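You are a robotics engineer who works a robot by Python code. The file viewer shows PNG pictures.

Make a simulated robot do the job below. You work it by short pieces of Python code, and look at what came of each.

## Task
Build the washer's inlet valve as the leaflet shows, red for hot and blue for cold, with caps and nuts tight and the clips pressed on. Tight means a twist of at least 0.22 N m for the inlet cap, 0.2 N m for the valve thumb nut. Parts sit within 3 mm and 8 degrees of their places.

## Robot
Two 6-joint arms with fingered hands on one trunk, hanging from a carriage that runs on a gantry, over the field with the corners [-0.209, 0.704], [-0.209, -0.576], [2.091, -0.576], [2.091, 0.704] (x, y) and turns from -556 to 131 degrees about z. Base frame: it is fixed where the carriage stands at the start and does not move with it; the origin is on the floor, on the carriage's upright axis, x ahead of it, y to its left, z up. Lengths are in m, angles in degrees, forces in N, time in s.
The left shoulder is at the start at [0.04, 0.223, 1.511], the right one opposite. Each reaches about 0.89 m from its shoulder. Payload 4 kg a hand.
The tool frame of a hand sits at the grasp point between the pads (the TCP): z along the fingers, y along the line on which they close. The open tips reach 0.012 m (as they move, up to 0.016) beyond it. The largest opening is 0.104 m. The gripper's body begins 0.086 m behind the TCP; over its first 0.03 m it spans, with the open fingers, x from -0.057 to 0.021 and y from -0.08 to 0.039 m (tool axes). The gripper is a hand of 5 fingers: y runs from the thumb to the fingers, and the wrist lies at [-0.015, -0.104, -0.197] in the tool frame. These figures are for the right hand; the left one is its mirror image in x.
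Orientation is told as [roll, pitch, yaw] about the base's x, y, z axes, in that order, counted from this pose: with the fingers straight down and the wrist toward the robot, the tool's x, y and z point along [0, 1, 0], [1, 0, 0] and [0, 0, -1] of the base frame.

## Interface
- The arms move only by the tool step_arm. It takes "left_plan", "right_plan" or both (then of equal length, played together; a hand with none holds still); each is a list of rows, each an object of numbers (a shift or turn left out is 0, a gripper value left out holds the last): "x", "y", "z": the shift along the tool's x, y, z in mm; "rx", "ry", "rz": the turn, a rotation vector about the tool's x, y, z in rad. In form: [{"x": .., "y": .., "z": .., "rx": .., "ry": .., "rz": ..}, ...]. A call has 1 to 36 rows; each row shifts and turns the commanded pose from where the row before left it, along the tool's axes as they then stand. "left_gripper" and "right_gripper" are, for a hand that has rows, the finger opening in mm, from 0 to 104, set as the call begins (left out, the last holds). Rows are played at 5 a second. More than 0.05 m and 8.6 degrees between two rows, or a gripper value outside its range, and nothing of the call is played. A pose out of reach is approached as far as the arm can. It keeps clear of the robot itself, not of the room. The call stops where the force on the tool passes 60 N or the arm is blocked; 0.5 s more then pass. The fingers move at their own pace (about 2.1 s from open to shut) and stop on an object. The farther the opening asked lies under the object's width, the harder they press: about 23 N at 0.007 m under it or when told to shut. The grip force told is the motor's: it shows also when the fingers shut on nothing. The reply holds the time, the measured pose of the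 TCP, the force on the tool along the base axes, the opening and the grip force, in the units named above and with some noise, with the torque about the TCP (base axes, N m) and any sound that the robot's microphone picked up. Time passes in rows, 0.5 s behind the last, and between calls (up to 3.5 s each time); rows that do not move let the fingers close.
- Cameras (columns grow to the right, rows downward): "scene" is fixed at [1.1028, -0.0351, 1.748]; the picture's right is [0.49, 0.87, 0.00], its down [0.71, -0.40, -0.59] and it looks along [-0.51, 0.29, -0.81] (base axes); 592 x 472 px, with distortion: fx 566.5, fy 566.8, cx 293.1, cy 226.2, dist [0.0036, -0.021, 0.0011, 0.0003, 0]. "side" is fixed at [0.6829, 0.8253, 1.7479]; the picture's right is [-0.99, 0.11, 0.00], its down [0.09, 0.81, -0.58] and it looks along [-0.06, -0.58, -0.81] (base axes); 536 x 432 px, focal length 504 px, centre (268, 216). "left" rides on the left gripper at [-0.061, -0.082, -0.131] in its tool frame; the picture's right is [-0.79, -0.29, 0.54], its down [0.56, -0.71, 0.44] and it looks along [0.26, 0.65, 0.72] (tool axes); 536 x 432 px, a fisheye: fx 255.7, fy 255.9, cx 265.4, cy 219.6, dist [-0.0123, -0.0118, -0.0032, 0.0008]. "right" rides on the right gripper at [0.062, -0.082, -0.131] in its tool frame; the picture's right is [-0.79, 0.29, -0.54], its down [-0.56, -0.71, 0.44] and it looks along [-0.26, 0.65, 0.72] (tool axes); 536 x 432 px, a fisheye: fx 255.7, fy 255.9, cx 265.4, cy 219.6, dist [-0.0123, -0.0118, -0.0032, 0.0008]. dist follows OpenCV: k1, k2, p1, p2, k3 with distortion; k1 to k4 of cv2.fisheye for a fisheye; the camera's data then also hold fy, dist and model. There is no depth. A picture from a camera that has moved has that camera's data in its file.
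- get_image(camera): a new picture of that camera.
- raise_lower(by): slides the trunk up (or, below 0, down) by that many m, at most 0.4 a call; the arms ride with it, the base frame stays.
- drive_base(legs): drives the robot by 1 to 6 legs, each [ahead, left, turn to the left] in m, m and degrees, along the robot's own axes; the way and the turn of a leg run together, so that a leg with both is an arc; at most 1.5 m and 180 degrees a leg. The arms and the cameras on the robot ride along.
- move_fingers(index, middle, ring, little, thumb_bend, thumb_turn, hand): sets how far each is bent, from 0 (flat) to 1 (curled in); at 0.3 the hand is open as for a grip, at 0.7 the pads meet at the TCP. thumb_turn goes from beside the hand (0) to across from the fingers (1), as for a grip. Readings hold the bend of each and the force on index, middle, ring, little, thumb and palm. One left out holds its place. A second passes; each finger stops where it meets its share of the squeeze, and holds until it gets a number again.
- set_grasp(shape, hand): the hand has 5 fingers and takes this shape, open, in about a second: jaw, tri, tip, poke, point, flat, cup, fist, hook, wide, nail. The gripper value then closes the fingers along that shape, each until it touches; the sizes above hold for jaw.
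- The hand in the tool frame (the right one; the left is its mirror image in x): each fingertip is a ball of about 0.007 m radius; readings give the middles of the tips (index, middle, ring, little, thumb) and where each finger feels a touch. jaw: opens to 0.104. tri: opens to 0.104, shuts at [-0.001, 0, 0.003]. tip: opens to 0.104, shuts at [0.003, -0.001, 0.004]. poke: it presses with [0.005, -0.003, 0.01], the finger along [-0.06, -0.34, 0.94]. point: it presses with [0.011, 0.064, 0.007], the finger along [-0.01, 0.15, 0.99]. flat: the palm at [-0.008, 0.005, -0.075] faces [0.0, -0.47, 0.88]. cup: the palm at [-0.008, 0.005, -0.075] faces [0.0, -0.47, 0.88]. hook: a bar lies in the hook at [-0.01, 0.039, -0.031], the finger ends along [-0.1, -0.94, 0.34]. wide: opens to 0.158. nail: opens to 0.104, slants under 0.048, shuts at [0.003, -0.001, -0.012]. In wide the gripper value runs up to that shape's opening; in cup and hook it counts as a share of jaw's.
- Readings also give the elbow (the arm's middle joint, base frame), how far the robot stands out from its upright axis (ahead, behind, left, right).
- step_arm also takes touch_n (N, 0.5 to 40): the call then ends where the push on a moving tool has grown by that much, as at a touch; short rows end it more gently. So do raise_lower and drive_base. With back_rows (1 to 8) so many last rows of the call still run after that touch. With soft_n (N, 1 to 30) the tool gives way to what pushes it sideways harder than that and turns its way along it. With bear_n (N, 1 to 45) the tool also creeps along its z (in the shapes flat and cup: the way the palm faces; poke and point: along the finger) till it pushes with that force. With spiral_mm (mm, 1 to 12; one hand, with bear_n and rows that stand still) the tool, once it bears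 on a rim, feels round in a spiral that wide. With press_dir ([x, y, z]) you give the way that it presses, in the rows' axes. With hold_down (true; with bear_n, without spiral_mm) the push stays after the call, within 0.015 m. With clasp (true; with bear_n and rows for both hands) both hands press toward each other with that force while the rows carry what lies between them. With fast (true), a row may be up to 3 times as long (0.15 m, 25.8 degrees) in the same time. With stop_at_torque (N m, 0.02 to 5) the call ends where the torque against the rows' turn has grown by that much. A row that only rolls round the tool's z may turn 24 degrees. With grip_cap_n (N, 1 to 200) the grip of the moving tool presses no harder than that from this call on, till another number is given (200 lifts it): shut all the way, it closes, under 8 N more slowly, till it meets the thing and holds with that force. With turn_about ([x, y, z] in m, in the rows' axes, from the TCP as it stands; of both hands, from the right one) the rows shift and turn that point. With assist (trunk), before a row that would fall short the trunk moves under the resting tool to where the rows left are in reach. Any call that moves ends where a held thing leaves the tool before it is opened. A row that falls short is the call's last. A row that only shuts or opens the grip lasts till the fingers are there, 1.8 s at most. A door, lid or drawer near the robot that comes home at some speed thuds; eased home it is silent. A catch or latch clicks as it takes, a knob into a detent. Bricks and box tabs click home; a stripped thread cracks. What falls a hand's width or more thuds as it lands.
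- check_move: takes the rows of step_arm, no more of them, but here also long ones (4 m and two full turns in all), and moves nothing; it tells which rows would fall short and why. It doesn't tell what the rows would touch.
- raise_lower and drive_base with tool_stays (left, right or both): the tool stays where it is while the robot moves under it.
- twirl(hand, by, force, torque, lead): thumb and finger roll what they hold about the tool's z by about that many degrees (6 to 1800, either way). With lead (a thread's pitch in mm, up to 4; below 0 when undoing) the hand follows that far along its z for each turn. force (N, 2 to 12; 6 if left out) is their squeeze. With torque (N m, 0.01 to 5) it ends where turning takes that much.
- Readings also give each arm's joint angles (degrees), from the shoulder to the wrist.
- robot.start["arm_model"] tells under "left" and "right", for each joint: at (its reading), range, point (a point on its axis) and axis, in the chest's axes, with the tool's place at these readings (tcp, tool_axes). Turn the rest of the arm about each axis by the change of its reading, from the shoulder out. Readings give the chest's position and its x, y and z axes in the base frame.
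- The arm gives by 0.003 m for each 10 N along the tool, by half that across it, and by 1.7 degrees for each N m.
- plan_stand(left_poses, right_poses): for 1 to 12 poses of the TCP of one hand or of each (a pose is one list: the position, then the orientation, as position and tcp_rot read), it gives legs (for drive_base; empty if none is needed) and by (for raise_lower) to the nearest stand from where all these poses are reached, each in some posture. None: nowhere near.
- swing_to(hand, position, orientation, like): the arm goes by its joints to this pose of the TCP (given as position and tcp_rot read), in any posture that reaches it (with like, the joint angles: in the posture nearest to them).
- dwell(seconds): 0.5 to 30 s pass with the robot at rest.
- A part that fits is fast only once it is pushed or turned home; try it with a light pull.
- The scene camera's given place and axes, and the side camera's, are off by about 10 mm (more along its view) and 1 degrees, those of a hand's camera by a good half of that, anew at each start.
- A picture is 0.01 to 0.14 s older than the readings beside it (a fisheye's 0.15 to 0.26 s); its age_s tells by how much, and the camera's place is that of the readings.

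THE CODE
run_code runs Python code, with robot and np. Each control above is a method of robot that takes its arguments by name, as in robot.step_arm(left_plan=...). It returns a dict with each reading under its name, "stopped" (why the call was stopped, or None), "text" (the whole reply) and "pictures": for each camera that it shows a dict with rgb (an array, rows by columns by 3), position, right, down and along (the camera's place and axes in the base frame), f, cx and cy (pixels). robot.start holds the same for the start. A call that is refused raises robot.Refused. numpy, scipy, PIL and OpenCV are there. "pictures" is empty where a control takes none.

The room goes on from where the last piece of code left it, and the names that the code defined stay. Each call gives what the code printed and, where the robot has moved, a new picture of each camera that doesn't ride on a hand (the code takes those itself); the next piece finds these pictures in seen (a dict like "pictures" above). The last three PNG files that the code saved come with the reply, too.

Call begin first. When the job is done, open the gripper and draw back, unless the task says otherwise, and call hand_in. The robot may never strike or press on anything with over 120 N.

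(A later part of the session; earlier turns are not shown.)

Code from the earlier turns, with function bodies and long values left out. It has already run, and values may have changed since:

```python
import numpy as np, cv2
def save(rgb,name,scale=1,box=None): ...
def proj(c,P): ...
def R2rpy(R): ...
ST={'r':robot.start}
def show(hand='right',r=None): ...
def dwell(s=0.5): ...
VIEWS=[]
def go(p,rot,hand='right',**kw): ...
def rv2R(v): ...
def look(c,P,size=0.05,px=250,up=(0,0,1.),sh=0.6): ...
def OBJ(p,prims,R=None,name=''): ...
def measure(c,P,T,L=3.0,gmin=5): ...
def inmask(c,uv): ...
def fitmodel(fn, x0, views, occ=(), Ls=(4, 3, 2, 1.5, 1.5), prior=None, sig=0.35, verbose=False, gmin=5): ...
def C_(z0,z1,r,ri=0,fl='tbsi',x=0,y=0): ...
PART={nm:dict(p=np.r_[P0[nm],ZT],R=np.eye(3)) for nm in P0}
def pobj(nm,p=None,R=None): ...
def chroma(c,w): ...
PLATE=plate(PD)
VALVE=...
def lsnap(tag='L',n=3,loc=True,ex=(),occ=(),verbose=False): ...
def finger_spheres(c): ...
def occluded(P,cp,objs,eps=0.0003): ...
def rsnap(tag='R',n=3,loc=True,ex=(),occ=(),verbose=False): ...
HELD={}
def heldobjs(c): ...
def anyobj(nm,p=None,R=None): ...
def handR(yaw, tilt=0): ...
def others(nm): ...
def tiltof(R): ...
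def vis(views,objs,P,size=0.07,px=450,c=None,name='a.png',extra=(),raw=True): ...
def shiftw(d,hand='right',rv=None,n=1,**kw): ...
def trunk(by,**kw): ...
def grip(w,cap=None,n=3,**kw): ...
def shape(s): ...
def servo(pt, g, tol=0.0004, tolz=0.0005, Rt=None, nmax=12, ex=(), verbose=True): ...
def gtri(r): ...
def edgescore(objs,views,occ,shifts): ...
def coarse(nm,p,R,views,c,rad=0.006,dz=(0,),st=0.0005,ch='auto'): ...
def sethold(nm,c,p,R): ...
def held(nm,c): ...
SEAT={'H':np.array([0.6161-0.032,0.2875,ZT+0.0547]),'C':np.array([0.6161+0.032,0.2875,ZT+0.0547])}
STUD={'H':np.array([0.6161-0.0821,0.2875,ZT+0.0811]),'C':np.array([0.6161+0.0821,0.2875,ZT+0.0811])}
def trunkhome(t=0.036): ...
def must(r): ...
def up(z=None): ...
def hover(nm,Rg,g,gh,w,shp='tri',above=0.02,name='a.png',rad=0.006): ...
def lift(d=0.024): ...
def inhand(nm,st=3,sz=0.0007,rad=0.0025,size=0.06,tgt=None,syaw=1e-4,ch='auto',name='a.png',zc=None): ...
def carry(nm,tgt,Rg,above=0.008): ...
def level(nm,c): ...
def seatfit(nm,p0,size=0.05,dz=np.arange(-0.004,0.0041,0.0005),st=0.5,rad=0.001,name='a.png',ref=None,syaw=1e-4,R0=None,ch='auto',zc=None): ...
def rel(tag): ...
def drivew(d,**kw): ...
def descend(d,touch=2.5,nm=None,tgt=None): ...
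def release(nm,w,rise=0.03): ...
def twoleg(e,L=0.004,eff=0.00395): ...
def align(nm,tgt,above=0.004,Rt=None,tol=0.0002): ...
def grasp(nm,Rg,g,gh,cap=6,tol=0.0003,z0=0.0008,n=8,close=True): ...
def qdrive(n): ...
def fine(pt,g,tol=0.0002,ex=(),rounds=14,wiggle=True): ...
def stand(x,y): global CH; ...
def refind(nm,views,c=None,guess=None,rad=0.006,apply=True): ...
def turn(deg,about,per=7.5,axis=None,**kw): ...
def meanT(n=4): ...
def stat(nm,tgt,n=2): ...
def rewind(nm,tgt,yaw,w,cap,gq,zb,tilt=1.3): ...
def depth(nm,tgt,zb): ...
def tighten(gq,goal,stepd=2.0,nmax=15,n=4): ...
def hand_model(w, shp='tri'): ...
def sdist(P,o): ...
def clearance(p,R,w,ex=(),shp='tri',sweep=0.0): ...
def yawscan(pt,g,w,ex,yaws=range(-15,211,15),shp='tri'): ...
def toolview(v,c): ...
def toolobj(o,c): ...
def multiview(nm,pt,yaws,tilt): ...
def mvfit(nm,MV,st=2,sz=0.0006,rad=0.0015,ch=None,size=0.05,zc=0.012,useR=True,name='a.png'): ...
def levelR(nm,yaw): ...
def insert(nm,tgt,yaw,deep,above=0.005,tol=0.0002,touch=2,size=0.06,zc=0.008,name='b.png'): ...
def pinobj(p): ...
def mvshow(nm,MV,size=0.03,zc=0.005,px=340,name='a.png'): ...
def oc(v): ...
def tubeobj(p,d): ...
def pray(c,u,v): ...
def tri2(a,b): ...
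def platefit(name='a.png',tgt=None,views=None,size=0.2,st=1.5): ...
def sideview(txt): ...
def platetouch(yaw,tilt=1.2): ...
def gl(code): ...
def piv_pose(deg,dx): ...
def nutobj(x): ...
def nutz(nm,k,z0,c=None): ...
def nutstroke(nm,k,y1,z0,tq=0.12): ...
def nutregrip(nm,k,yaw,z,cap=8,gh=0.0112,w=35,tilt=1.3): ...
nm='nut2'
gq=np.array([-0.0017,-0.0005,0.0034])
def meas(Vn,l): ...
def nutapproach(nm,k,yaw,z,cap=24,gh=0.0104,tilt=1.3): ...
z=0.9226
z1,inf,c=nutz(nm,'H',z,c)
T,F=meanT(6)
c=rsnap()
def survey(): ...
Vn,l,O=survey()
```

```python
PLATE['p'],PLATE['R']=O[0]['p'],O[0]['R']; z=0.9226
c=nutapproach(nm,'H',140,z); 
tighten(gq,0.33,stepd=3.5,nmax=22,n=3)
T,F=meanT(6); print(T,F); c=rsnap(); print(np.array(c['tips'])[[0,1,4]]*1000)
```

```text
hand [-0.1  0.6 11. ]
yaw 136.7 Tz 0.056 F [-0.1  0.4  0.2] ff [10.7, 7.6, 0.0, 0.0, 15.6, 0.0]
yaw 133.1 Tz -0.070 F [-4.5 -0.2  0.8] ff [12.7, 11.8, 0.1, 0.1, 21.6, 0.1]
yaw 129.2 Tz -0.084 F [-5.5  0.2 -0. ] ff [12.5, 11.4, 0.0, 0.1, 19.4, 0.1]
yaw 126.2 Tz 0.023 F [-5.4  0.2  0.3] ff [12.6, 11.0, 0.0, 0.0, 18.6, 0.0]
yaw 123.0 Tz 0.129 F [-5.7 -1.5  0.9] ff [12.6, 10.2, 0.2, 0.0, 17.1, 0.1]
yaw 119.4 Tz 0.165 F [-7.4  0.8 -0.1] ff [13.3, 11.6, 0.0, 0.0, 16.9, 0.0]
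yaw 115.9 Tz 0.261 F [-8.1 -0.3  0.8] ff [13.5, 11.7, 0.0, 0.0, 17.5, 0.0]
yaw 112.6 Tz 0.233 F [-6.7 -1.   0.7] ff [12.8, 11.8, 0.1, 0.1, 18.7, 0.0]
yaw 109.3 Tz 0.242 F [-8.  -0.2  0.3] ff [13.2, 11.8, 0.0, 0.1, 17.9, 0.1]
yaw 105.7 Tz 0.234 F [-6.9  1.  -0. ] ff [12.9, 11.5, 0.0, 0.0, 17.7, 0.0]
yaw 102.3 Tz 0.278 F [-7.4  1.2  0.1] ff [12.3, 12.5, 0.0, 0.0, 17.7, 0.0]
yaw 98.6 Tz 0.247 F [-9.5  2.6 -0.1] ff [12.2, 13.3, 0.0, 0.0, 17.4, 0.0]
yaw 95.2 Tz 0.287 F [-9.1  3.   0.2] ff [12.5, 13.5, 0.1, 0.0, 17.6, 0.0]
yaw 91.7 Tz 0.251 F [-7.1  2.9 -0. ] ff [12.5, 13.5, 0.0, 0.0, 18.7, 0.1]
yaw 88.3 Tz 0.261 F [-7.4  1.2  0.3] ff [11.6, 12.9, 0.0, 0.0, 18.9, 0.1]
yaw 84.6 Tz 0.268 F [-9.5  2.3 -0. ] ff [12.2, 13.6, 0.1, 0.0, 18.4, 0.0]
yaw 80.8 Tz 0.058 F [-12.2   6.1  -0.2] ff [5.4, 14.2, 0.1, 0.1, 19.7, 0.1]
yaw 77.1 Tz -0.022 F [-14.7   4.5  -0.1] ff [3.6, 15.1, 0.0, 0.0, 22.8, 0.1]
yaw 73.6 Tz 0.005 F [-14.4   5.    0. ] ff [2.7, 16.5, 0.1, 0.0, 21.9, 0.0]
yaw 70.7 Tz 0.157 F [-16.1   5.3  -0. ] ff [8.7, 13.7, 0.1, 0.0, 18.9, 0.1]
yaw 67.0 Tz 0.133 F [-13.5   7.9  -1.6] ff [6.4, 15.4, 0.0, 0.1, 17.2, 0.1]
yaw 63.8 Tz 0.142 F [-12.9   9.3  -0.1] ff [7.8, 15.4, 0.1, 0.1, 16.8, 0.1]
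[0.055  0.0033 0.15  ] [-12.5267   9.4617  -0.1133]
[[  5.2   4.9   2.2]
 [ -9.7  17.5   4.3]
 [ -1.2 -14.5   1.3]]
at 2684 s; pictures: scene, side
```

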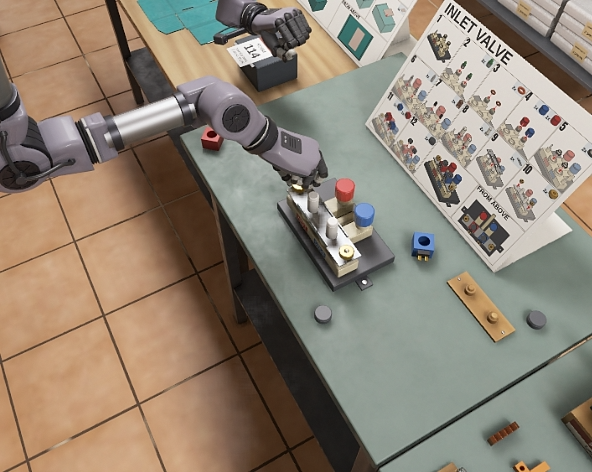

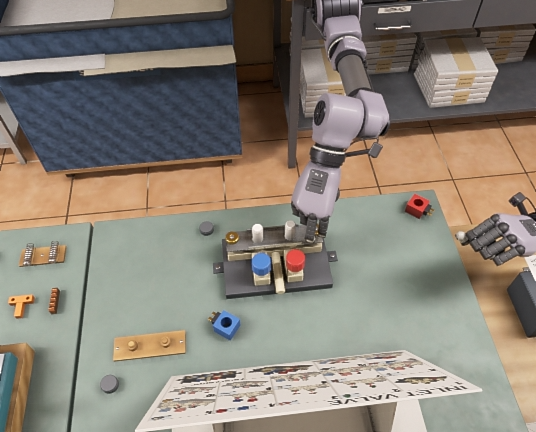

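```python
c=rsnap(ex=(nm,)); print('nut axis in tool',c['R'].T@(np.r_[STUD['H'][:2],z+0.0104]-c['p'])*1000)
l=lsnap(ex=(nm,)); vis([c,l],[anyobj(nm,np.r_[STUD['H'][:2],z],np.eye(3))],np.r_[STUD['H'][:2],z+0.008],0.07,c=c,name='b.png')
grip(40,n=5); HELD.clear(); show(); must(shiftw([0,0,0.045])); Vn,l,O=survey()
```

```text
nut axis in tool [-9.9486 -0.0127  4.2945]
right p [0.5243, 0.2926, 0.9375] rot [1.4, -2.3, 64.3] F [0.0, -0.6, -0.2] T [-0.03, -0.02, 0.0] w 0.0403 gf 0.0 ff [0.0, 0.0, 0.0, 0.0, 0.0, 0.0] q [-13.1, -2.6, 0.0, 102.2, -21.1, -53.6, 32.4]
plate [0.5787 1.0037 0.1112] [ 0.1 -0. ] top at studs [np.float64(923.7), np.float64(923.32)] nuts [534.1581 287.6599 922.5495] [698.352  287.4427 922.356 ] 2268 0.2318867131194422
at 2702 s; pictures: scene, side, b.png, a.png
```

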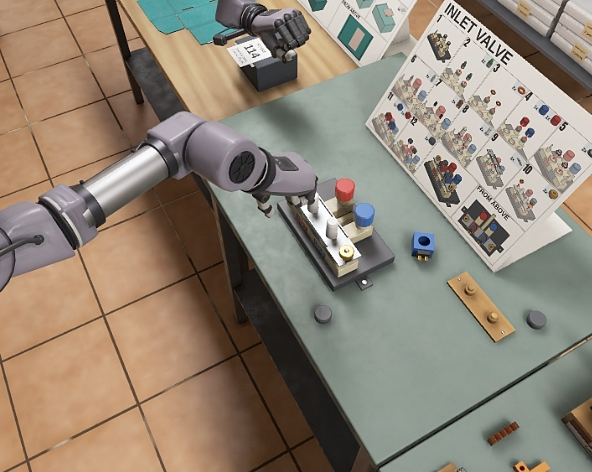

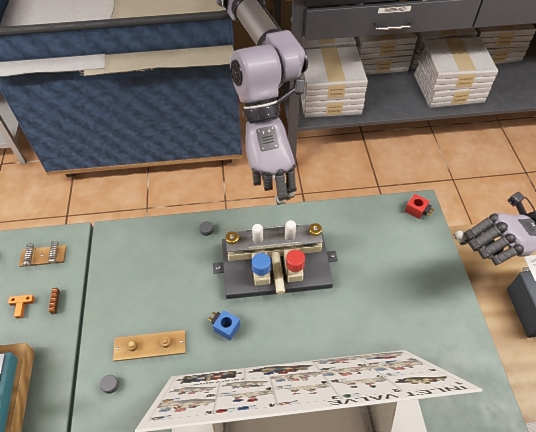

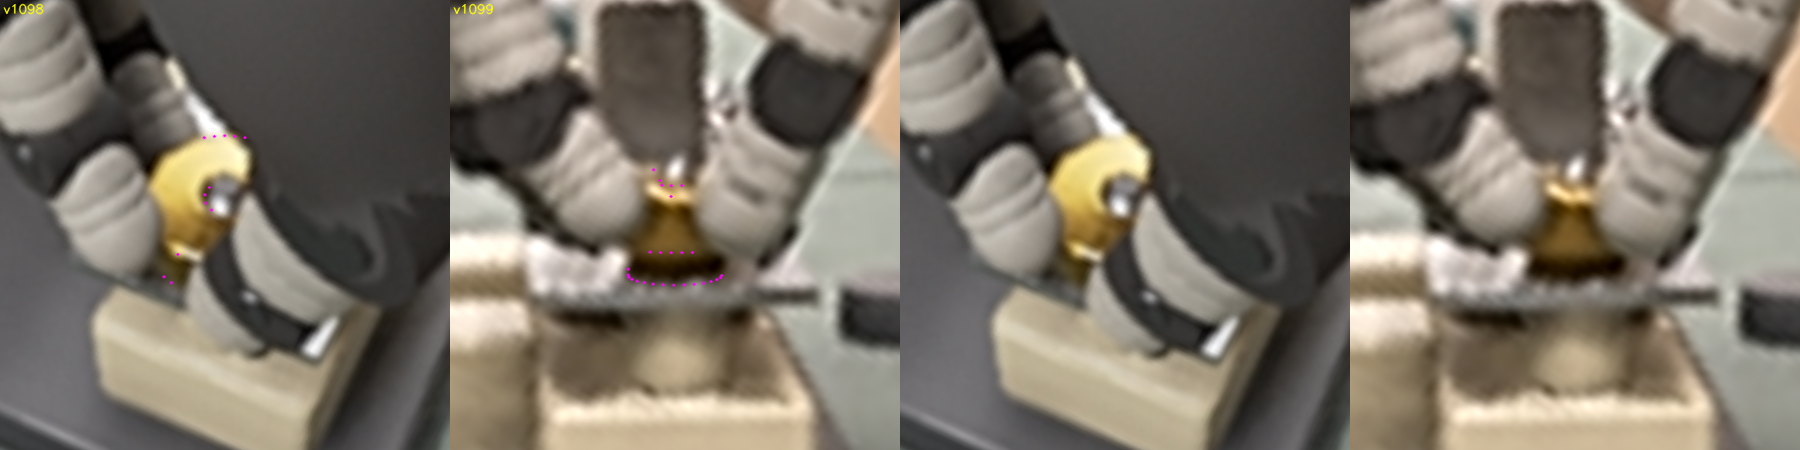

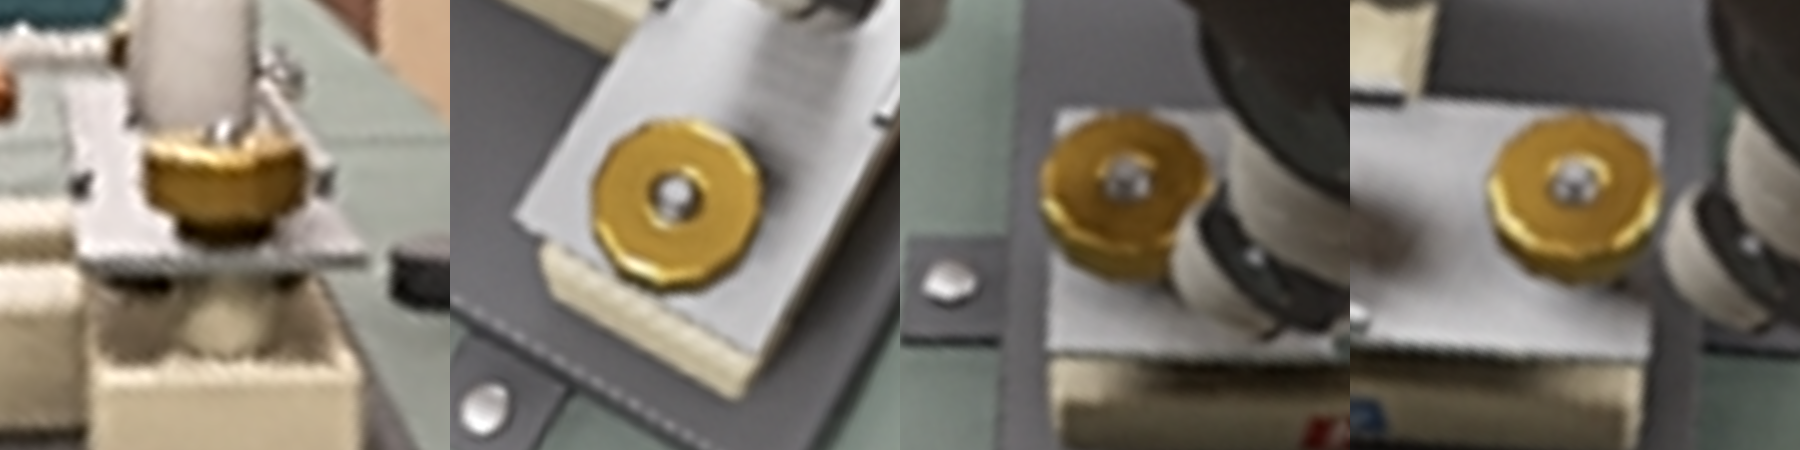

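```python
def nutphase(views,k,z,plot=False):
    A=[];Rr=[];W=[]
    for v in views:
        a=np.radians(np.arange(0,360,2.5)); cp=np.array(v['position']); cen=np.r_[STUD[k][:2],z]
        d=cp-cen; facing=(np.cos(a)*d[0]+np.sin(a)*d[1])>0.0126
        P=cen+np.c_[0.0125*np.cos(a),0.0125*np.sin(a),np.where(facing,0.0064,0.0143)]; T=np.c_[-np.sin(a),np.cos(a),0*a]
        ok=inmask(v,proj(v,P))&~occluded(P,cp,[finger_spheres(v),pobj('tube1'),pobj('tube2')])
        if ok.sum()<30 or np.linalg.norm(d)>0.26: continue
        vv=chroma(v,(0.7,0.5,-1.2)); m,n,w=measure(v,P[ok],T[ok],1.5)
        rad=np.c_[np.cos(a),np.sin(a),0*a][ok]; s=((proj(v,P[ok]+rad*1e-4)-proj(v,P[ok]))*n).sum(1)/1e-4
        r=((m-proj(v,P[ok]))*n).sum(1)/s; aa=a[ok]
        X=np.c_[np.ones(len(aa)),np.cos(aa),np.sin(aa),np.cos(2*aa),np.sin(2*aa),np.cos(12*aa),np.sin(12*aa)]; ww=w.copy()
        for it in range(6):
            b=np.linalg.solve(X.T@(X*ww[:,None])+1e-3*np.eye(7),X.T@(ww*r)); ww=w/(1+((r-X@b)/0.0002)**2)
        A.append((round(np.degrees(np.arctan2(b[6],b[5]))/12%30,1),round(np.hypot(b[5],b[6])*1000,2),int(ok.sum())))
    return A
print('H',nutphase(Vn,'H',0.9226)); print('C',nutphase(Vn,'C',0.9224))
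Vprev=[v for v in VIEWS[1080:1098] if v.get('hand')=='right' and 'p' in v and v['p'][2]>0.98]; print(len(Vprev)); print('H before',nutphase(Vprev,'H',0.9226)); print('C before',nutphase(Vprev,'C',0.9224))
```

```text
H [(np.float64(17.7), np.float64(0.14), 144), (np.float64(20.2), np.float64(0.12), 117), (np.float64(17.6), np.float64(0.15), 144), (np.float64(17.5), np.float64(0.15), 144)]
C [(np.float64(7.3), np.float64(0.16), 76), (np.float64(3.6), np.float64(0.12), 144), (np.float64(2.4), np.float64(0.16), 135), (np.float64(5.7), np.float64(0.05), 144)]
6
H before [(np.float64(12.5), np.float64(0.1), 144), (np.float64(10.7), np.float64(0.15), 106), (np.float64(11.9), np.float64(0.15), 144), (np.float64(13.2), np.float64(0.17), 123)]
C before [(np.float64(6.2), np.float64(0.11), 101), (np.float64(2.0), np.float64(0.13), 144), (np.float64(2.0), np.float64(0.1), 124), (np.float64(27.9), np.float64(0.07), 144)]
at 2702 s; pictures: none, as the robot has not moved
```

```python
def axisT(k,z,n=4):
    T,F=meanT(n); c=rsnap(ex=(nm,)); r=np.r_[STUD[k][:2],z+0.0104]-c['p']
    print('yaw %.1f'%ST['r']['right_tcp_rot'][2],'T about nut %.3f'%(T-np.cross(r,F))[2],'F',np.round(F,1),'axis in tool',np.round(c['R'].T@r*1000,1),'ff',ST['r']['right_finger forces'],'tips',np.round(np.array(c['tips'])[[0,1,4]]*1000,1).tolist()); return (T-np.cross(r,F))[2]
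def offphase(k,z):
    grip(38,n=4); HELD.clear(); must(shiftw([0,0,0.04])); V=[]
    for dx,dy,yaw in ((0.026,0.022,70),(0.05,0.03,95)):
        if go([STUD[k][0]+dx,STUD[k][1]+dy,0.985],handR(yaw,0)) is not None: V.append(rsnap(ex=('nut1','nut2')))
    print('phase',[(float(a),float(b)) for a,b,_ in nutphase(V,k,z)])
gq=np.array([-0.0012,-0.0008,0.0034]); z=0.9226
c=nutapproach(nm,'H',115,z,gh=0.0102); axisT('H',z,2)
turn(36,gq,per=3,stop_at_torque=0.33); axisT('H',z)
offphase('H',z)
```

```text
hand [ 0.4  0.1 11.3]
yaw 115.0 T about nut 0.043 F [ 0.6  1.3 -0. ] axis in tool [-0.7 -0.9  4.3] ff [12.4, 8.7, 0.0, 0.0, 19.3, 0.0] tips [[6.5, 13.7, 4.4], [-10.0, 13.3, 3.8], [-0.8, -18.3, 2.3]]
yaw 79.4 T about nut 0.305 F [-5.9  0.3  0.2] axis in tool [-4.8 -1.1  4.4] ff [11.4, 11.5, 0.1, 0.0, 19.3, 0.1] tips [[6.4, 11.4, 3.4], [-9.2, 15.1, 3.7], [0.0, -18.0, 2.6]]
phase [(11.0, 0.13), (10.1, 0.12)]
at 2728 s; pictures: scene, side
```

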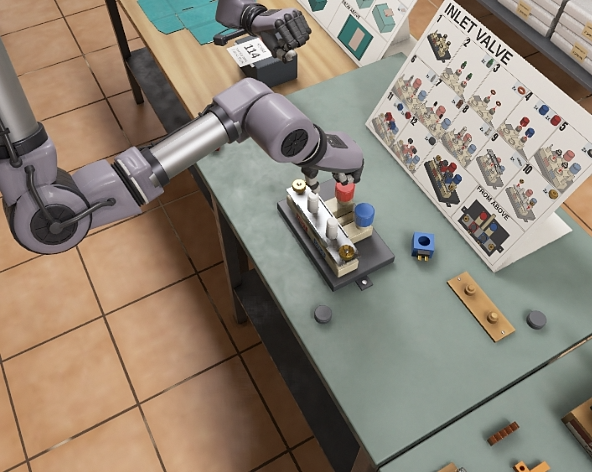

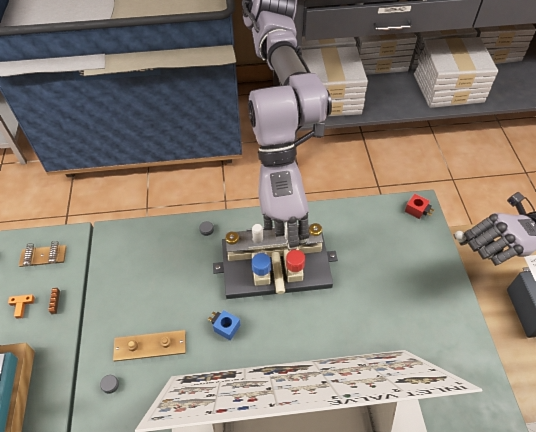

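```python
gq=np.array([0.0003,-0.0008,0.0034])
c=nutapproach(nm,'H',120,z,gh=0.0098); axisT('H',z,2)
turn(45,gq,per=3,stop_at_torque=0.36); axisT('H',z)
offphase('H',z)
```

```text
hand [ 0.8  0.3 10.1]
yaw 119.8 T about nut -0.061 F [ 1.   0.4 -0.1] axis in tool [ 1.1 -0.6  3.1] ff [13.6, 8.7, 0.0, 0.0, 22.6, 0.0] tips [[6.3, 15.0, 4.5], [-10.1, 10.7, 4.2], [0.0, -17.4, 3.5]]
STOPPED: stopped in row 15 (right hand): the torque grew by the amount asked; the commanded pose is now the measured one
yaw 80.0 T about nut 0.351 F [ 5.5 -1.9 -0. ] axis in tool [ 3.8 -1.1  3.5] ff [18.3, 5.6, 0.0, 0.1, 25.2, 0.0] tips [[6.7, 14.4, 4.7], [-10.1, 8.5, 2.6], [0.3, -17.1, 2.9]]
phase [(21.7, 0.12), (23.6, 0.12)]
at 2753 s; pictures: scene, side
```

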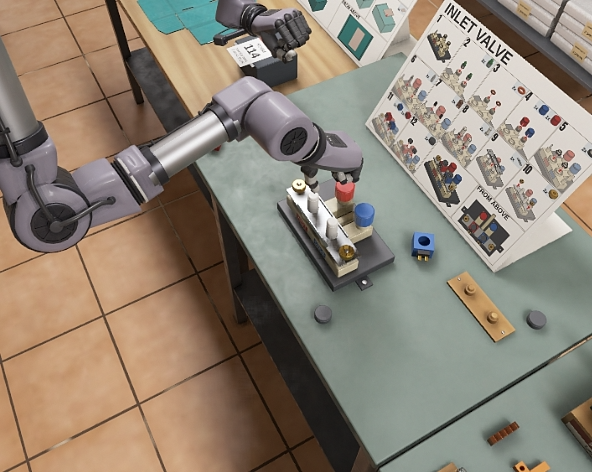

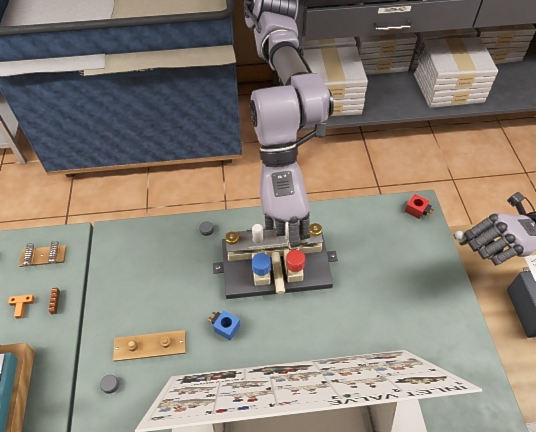

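```python
PART['nut2']['p']=np.r_[STUD['H'][:2],0.9225]
up(); trunkhome(); up(); stand(0.39,-0.125)
nm='nut1'; z=0.9224; gq=np.array([0.0,-0.0008,0.0034])
c=nutapproach(nm,'C',120,z,gh=0.0098); t0=axisT('C',z,2)
turn(40,gq,per=3,stop_at_torque=round(float(np.clip(0.31-t0,0.25,0.37)),2)); axisT('C',z)
offphase('C',z)
```

```text
hand [-0.7  0.2 10.1]
yaw 120.0 T about nut 0.011 F [-1.   0.2  0. ] axis in tool [-0.6 -1.3  3.1] ff [9.7, 7.6, 0.0, 0.0, 14.6, 0.0] tips [[7.6, 13.7, 3.6], [-10.2, 12.3, 2.0], [-0.3, -18.6, 2.0]]
STOPPED: stopped in row 10 (right hand): the torque grew by the amount asked; the commanded pose is now the measured one
yaw 93.8 T about nut 0.372 F [ 5.  -0.8  0.1] axis in tool [ 2.2 -1.2  3.7] ff [16.3, 5.5, 0.0, 0.1, 25.9, 0.0] tips [[7.1, 14.4, 4.7], [-10.2, 11.1, 3.4], [0.7, -18.8, 3.9]]
phase [(3.2, 0.14), (3.2, 0.14)]
at 2778 s; pictures: scene, side
```

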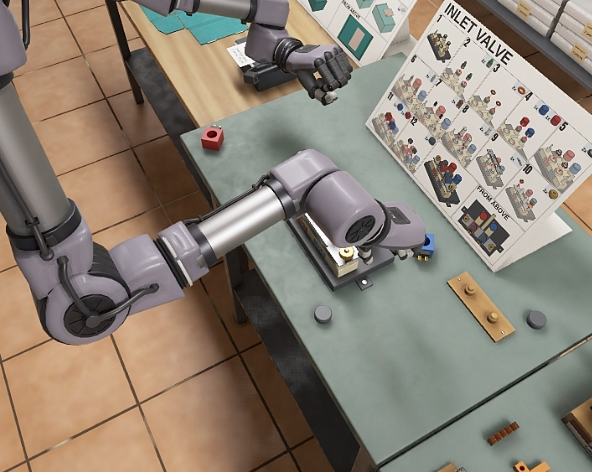

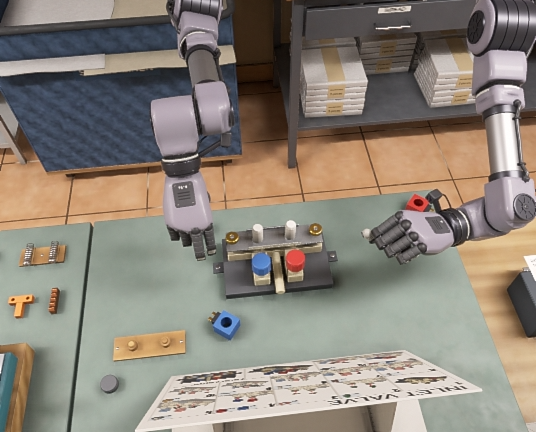

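```python
PART['nut1']['p']=np.r_[STUD['C'][:2],0.9224]; Vp=[]
for (x_,y_,z_,yaw) in ((0.67,0.31,0.99,90),(0.665,0.33,0.99,55),(0.64,0.31,0.99,160),(0.61,0.30,0.99,115),(0.60,0.28,0.99,170)):
    if go([x_,y_,z_],handR(yaw,0)) is not None: Vp.append(rsnap(ex=('tube1','tube2')))
up(); must(go([0.70,0.36,1.0],handR(90,0))); l=lsnap(ex=('tube1','tube2'))
def tubetop(p,R): return OBJ(p,[C_(0.014,0.045,0.0099,0,'s'),C_(0.045,0.0524,0.0083,0,'t')],R)
def mk(x): return [tubetop(np.r_[SEAT[k][:2],0.91]+x[5*i:5*i+3],rv2R(np.r_[x[5*i+3:5*i+5],0]/0.05)) for i,k in enumerate('HC')]
x,inf=fitmodel(lambda x,v:mk(x),np.zeros(10),Vp+[l],lambda v:[VALVE,PLATE,pobj('nut1'),pobj('nut2')]+([finger_spheres(v)] if v is not l else []),(2,1.5,1.2),prior=[0.001,0.001,0.0005,0.0003,0.0003]*2)
O=mk(x); TOP={}
for o,k,n in zip(O,'HC',('tube1','tube2')):
    TOP[k]=o['p']+o['R']@[0,0,0.0524]; print(k,np.round((TOP[k]-SEAT[k])*1000,2),tiltof(o['R']),TOP[k]); PART[n]['p']=o['p']; PART[n]['R']=o['R']
print(inf['n'],inf['rms'])
nm='coilB'; g=np.array([-0.0012,-0.0005,0.0034]); yb=np.degrees(np.arctan2(PART[nm]['R'][1,0],PART[nm]['R'][0,0])); Rg=handR(yb,0.8)
print(yb,clearance(PART[nm]['p']+[0,0,0.02]-Rg@g,Rg,50,(nm,),sweep=0.03))
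c,l,inf=hover(nm,Rg,g,0.020,50,above=0.03)
```

```text
H [-0.15  0.2  47.42] [-0.5 -0. ] [0.584  0.2877 0.9621]
C [ 0.09  0.81 47.47] [0. 0.] [0.6482 0.2883 0.9622]
579 0.20079540975494697
53.09053609106365 (np.float64(24.7), 'valve')
coilB at [0.7224 0.4414] moved [-0.21  0.3 ] n 115 rms 0.25
at 2798 s; pictures: scene, side, a.png
```

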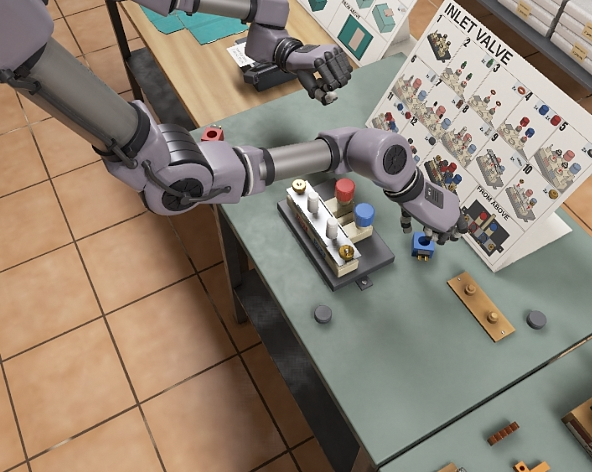

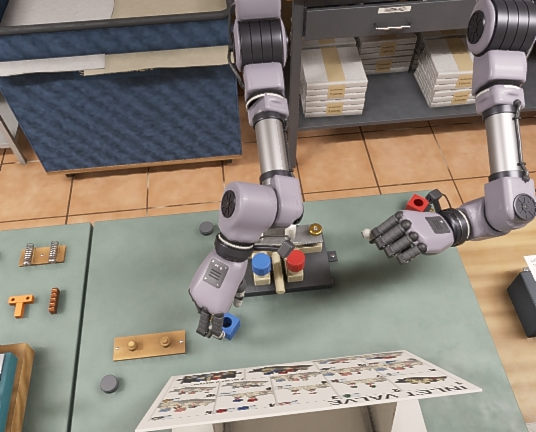

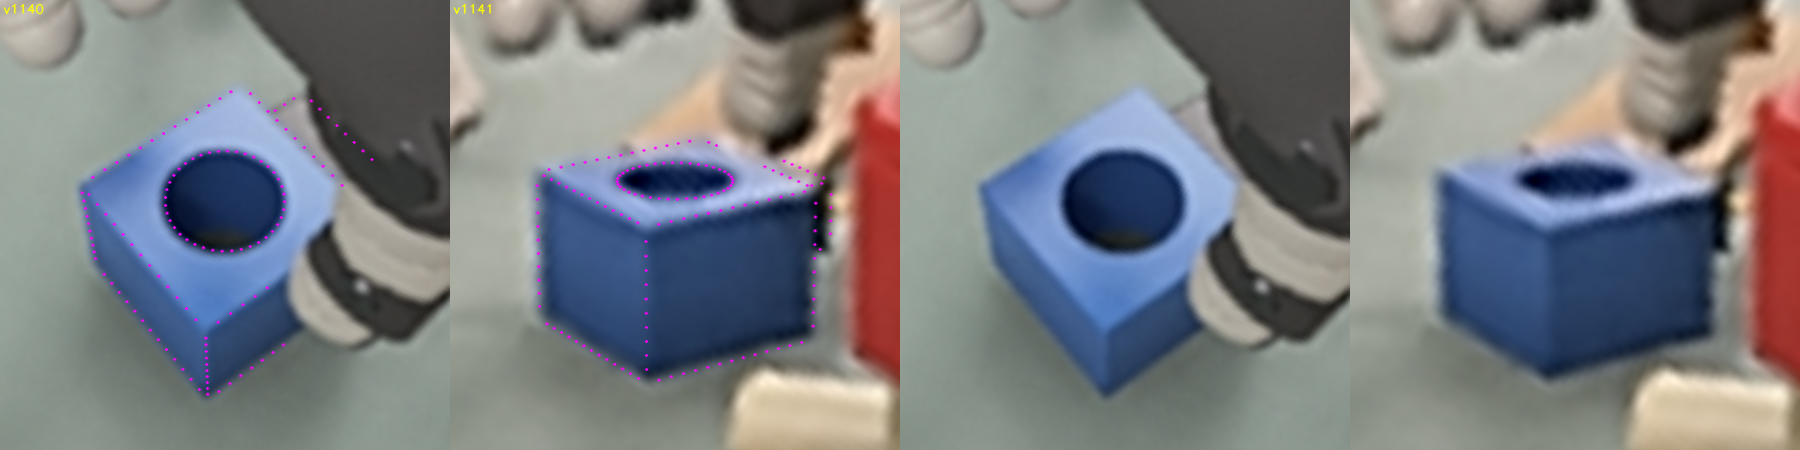

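```python
refind(nm,[c,l],c,rad=0.002); yb=np.degrees(np.arctan2(PART[nm]['R'][1,0],PART[nm]['R'][0,0])); print(yb)
Rg=handR(yb,0.8); c=servo(PART[nm]['p']+[0,0,0.045],g,tol=0.001,tolz=0.003,Rt=Rg,nmax=3,ex=(nm,))
c=grasp(nm,Rg,g,0.019,cap=12,z0=0.0,tol=0.0006); ZS=1.01; lift()
c,l,p,R=inhand(nm,st=2,rad=0.0015,size=0.08,syaw=2); print(np.degrees(np.arctan2(R[1,0],R[0,0])),HELD[nm][0]*1000,dwell(0.5)['right_mean force'])
c=rsnap(); save(np.hstack([look(c,np.array([0.765,0.545,0.905]),0.16,800)[0],look(c,np.array([0.62,0.55,0.915]),0.2,800)[0]]),'b.png')
```

```text
coilB at [0.7224 0.4414] moved [-0.17  0.23] n 271 rms 0.25
53.32366209500773
  err [ 3.01 -0.93 -6.55];  err [-1.28 -0.26 -1.54];  err [-0.38 -0.85 -1.36];
fine [[0.32, 0.29]] -> [ 0.32  0.29 -1.03]
right p [0.7224, 0.4406, 0.8824] rot [0.1, -0.5, 53.5] F [0.6, -0.2, -0.1] T [0.01, -0.03, 0.03] w 0.0322 gf 11.8 ff [5.7, 5.6, 0.0, 0.0, 10.8, 0.0] q [19.6, 1.0, 0.0, 47.3, -32.9, -40.1, 57.4]
grasp pt err [ 0.48  0.7  -0.34]
right p [0.722, 0.441, 1.0096] rot [0.2, -0.6, 53.6] F [-0.1, 0.1, -1.9] T [0.01, -0.01, -0.01] w 0.0319 gf 12.0 ff [5.5, 5.3, 0.1, 0.1, 10.9, 0.0] q [15.5, 0.7, 0.0, 79.0, -23.1, -64.8, 41.4]
inhand d [ 0.13  0.31 -0.07] tilt [ 0.8 -0.5] sd [0.13 0.1  0.13 0.37 0.36 0.31] n 209 rms 0.2 
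53.310743357237804 [-1.1453  0.4505 22.8229] [0.27, -0.41, -0.97]
at 2811 s; pictures: scene, side, a.png, b.png
```

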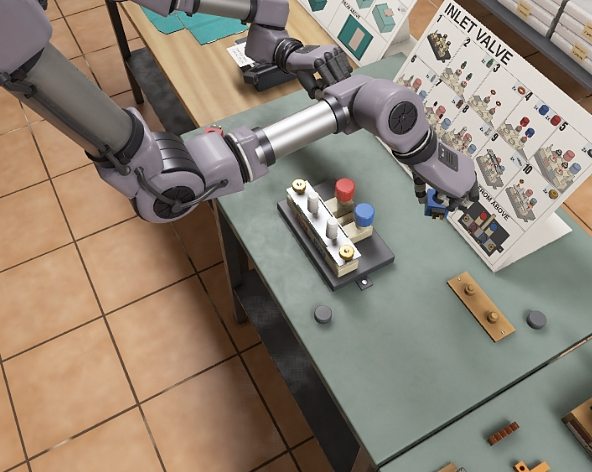

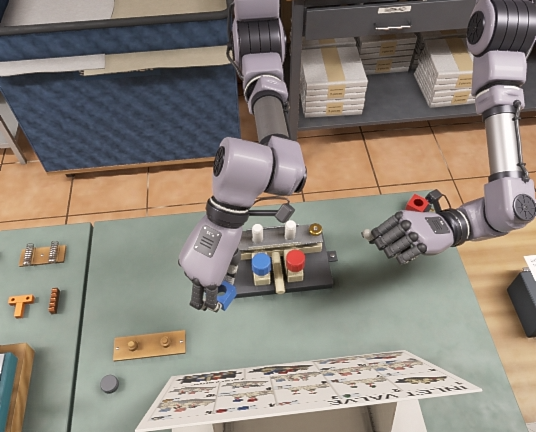

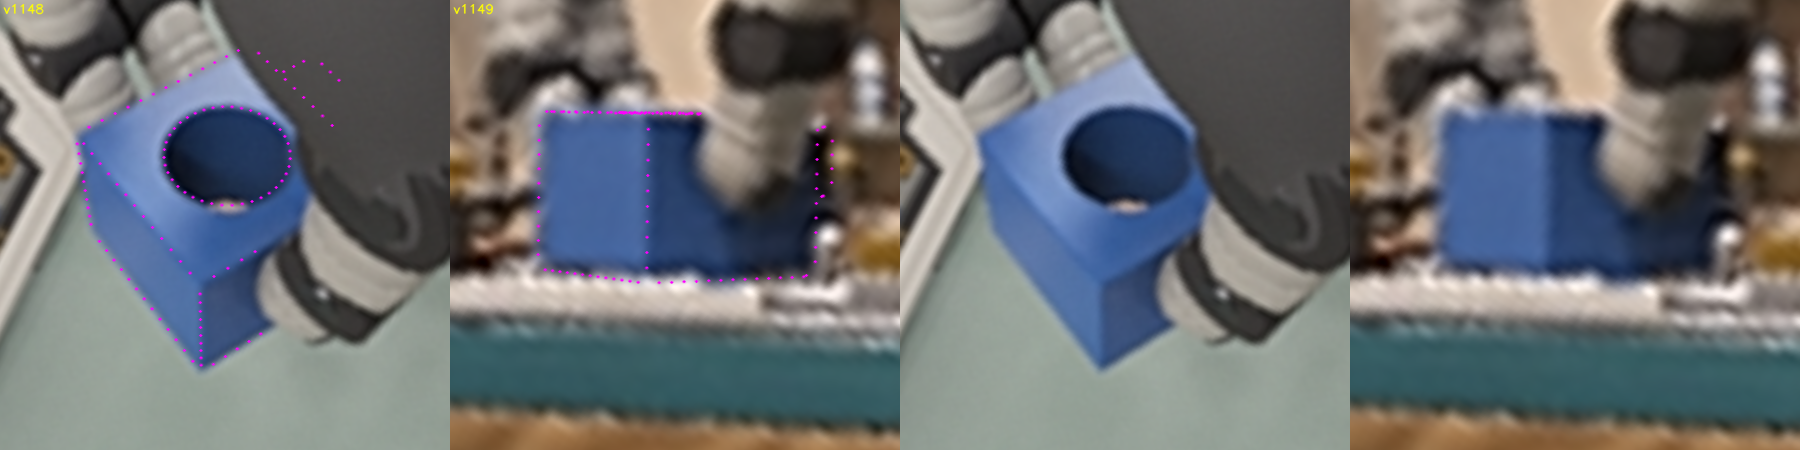

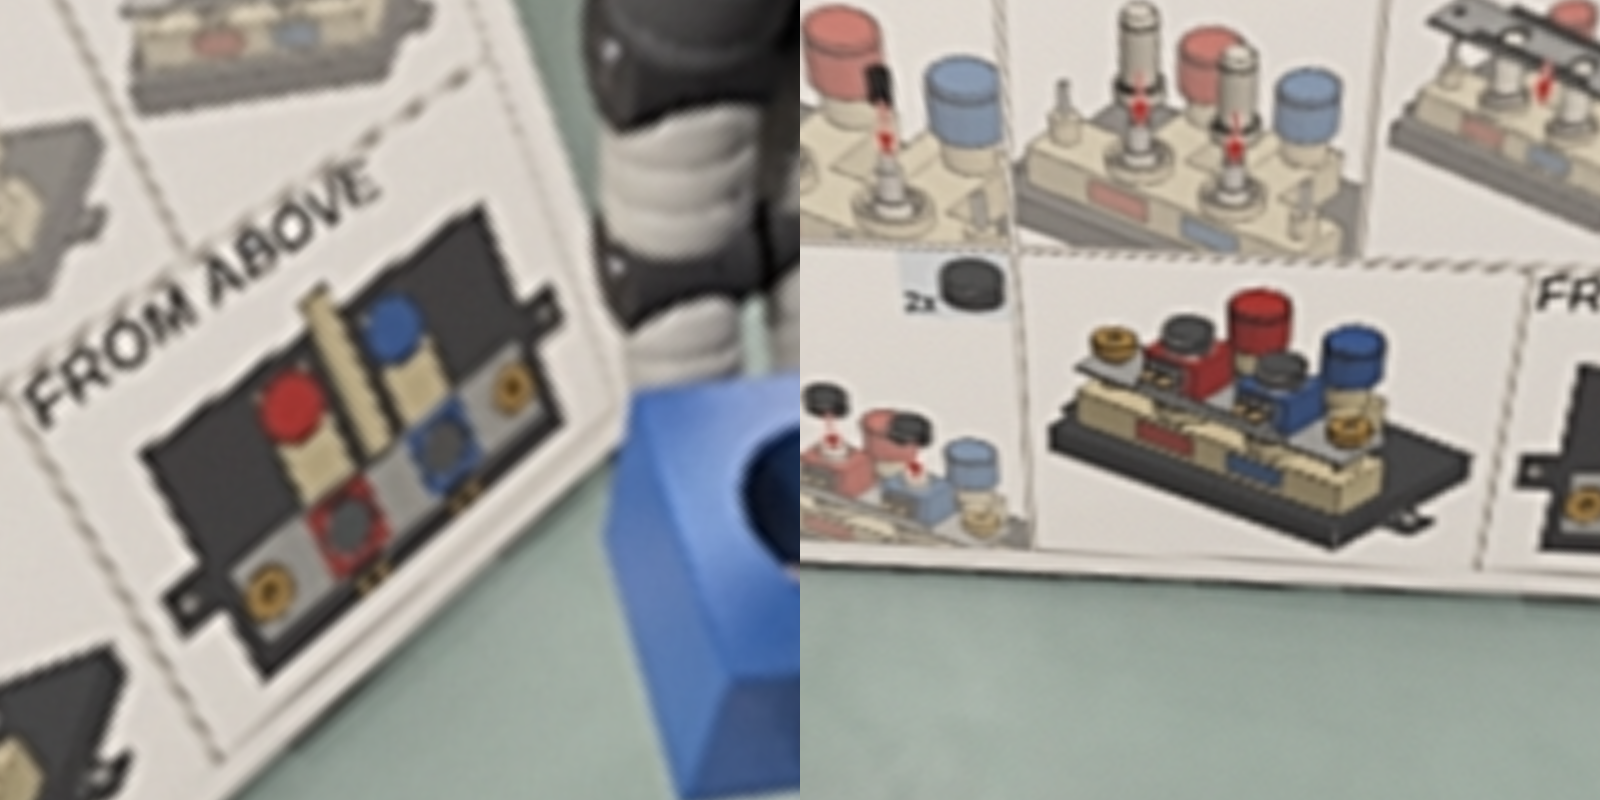

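```python
must(go([0.735,0.30,ZS],Rg)); stand(0.30,-0.125)
Rp=HELD[nm][1].T; print(R2rpy(Rp)); tgt=TOP['C'].copy()
print(clearance(np.r_[tgt[:2],0.923]-Rp@HELD[nm][0],Rp,44,ex=('tube2',),sweep=0.03))
t=tgt+[0,0,0.02]-Rp@HELD[nm][0]; must(go(t,Rp)); must(go(t-[0,0,0.012],Rp))
c,l,p,R=inhand(nm,st=1,rad=0.001,size=0.09,syaw=2,tgt=tgt,zc=0.005); print(np.degrees(np.arctan2(R[1,0],R[0,0])),HELD[nm][0]*1000); show()
```

```text
[-0.7896 -0.7854  0.2723]
(np.float64(3.8), 'nut1')
inhand d [ 0.14 -0.78 -0.31] tilt [-0.   1.6] sd [0.17 0.1  0.2  0.27 0.52 0.35] n 197 rms 0.22 to tgt [-0.82 -1.09  8.81]
0.2782584847444886 [-1.9243  0.584  23.1411]
right p [0.6463, 0.2887, 0.9936] rot [-0.5, -0.5, 0.4] F [-0.2, 0.2, -0.4] T [0.0, 0.01, 0.02] w 0.0324 gf 11.9 ff [5.7, 5.3, 0.1, 0.0, 10.9, 0.0] q [3.5, -4.6, 0.0, 89.0, -42.1, -92.5, 88.3]
at 2817 s; pictures: scene, side, a.png
```

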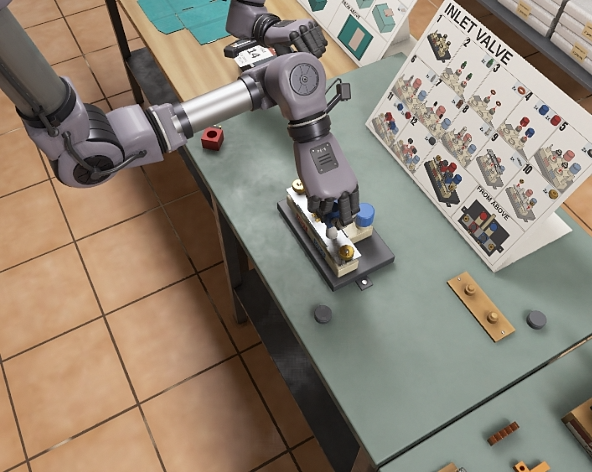

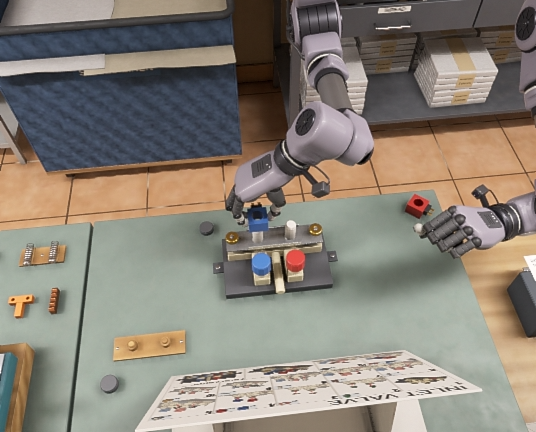

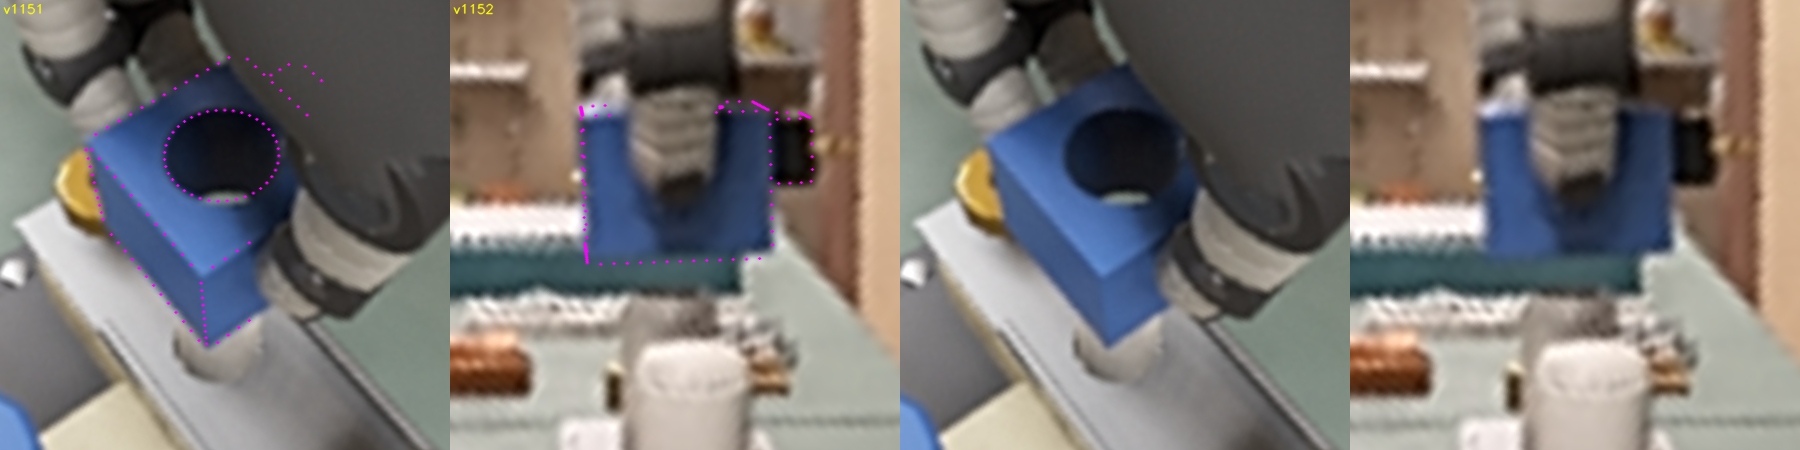

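```python
insert(nm,tgt,0.2,0.041,touch=2.5,size=0.09,zc=0.0)
c=rsnap(); p,R=held(nm,c); print(p,tiltof(R))
```

```text
rpy [ 1.1 -0.5  0.2]
fine [[0.37, -1.78], [0.87, -0.87], [-0.17, 0.18], [-1.33, -0.83], [0.22, -1.33], [-1.09, 0.6], [-1.04, 0.66], [-2.07, -1.0], [0.06, -0.02]] -> [ 0.06 -0.02  0.7 ]
STOPPED: the force on the tool changed by as much as was asked; the commanded pose is now the measured one
F [0.15, -0.28, 0.8] ff [5.2, 5.3, 0.0, 0.0, 10.5, 0.0] bottom-tgt [  0.27   0.07 -39.55]
[0.6485 0.2884 0.9226] [ 0.2 -0.2]
at 2832 s; pictures: scene, side, b.png
```

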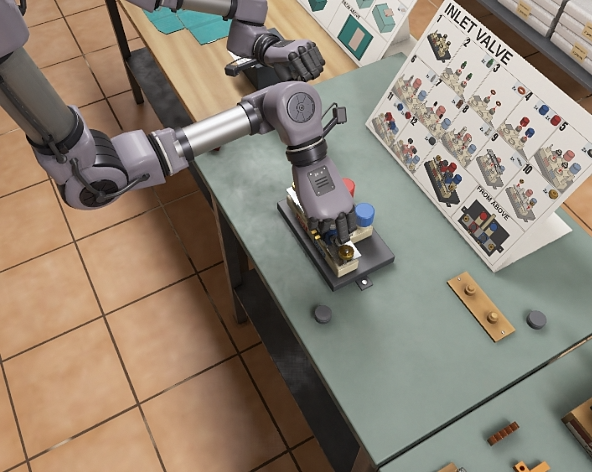

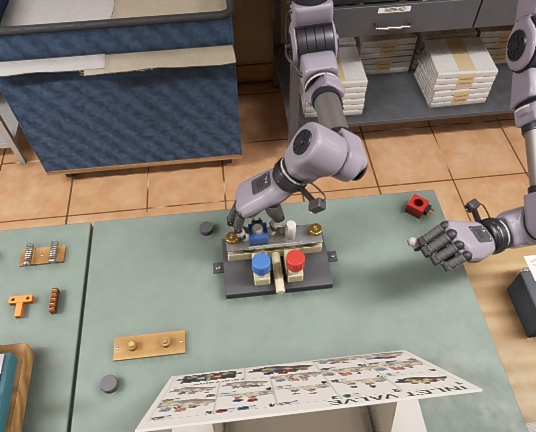

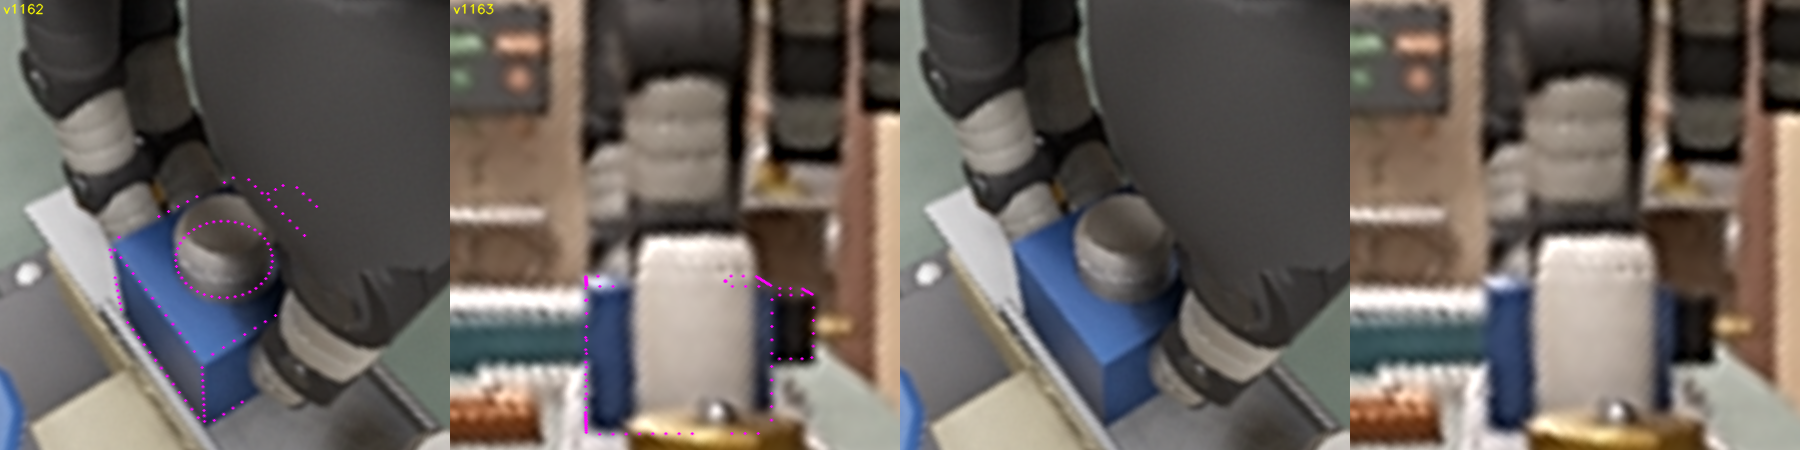

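```python
release(nm,43,0.04); shiftw([0,0,0.015]); trunkhome()
c,l,p,R=seatfit(nm,np.r_[TOP['C'][:2],0.9226],dz=np.arange(-0.001,0.0011,0.0005),size=0.09,name='b.png',syaw=2,zc=0.015); print(np.degrees(np.arctan2(R[1,0],R[0,0])))
up(); must(go([0.63,0.25,ZS],handR(50,0))); stand(-0.02,-0.16)
nm='coilR'; yr=np.degrees(np.arctan2(PART[nm]['R'][1,0],PART[nm]['R'][0,0]))+180; Rg=handR(yr,0.8); print(yr)
c,l,inf=hover(nm,Rg,g,0.020,50,above=0.03)
```

```text
coilB seat offset [-0.73 -0.08 -0.12] tilt [-0.5  0.2] n 171 rms 0.23
-0.12234257109698214
47.57128020679403
coilR at [0.2957 0.2132] moved [-0.01 -1.04] n 153 rms 0.33
at 2846 s; pictures: scene, side, b.png, a.png
```

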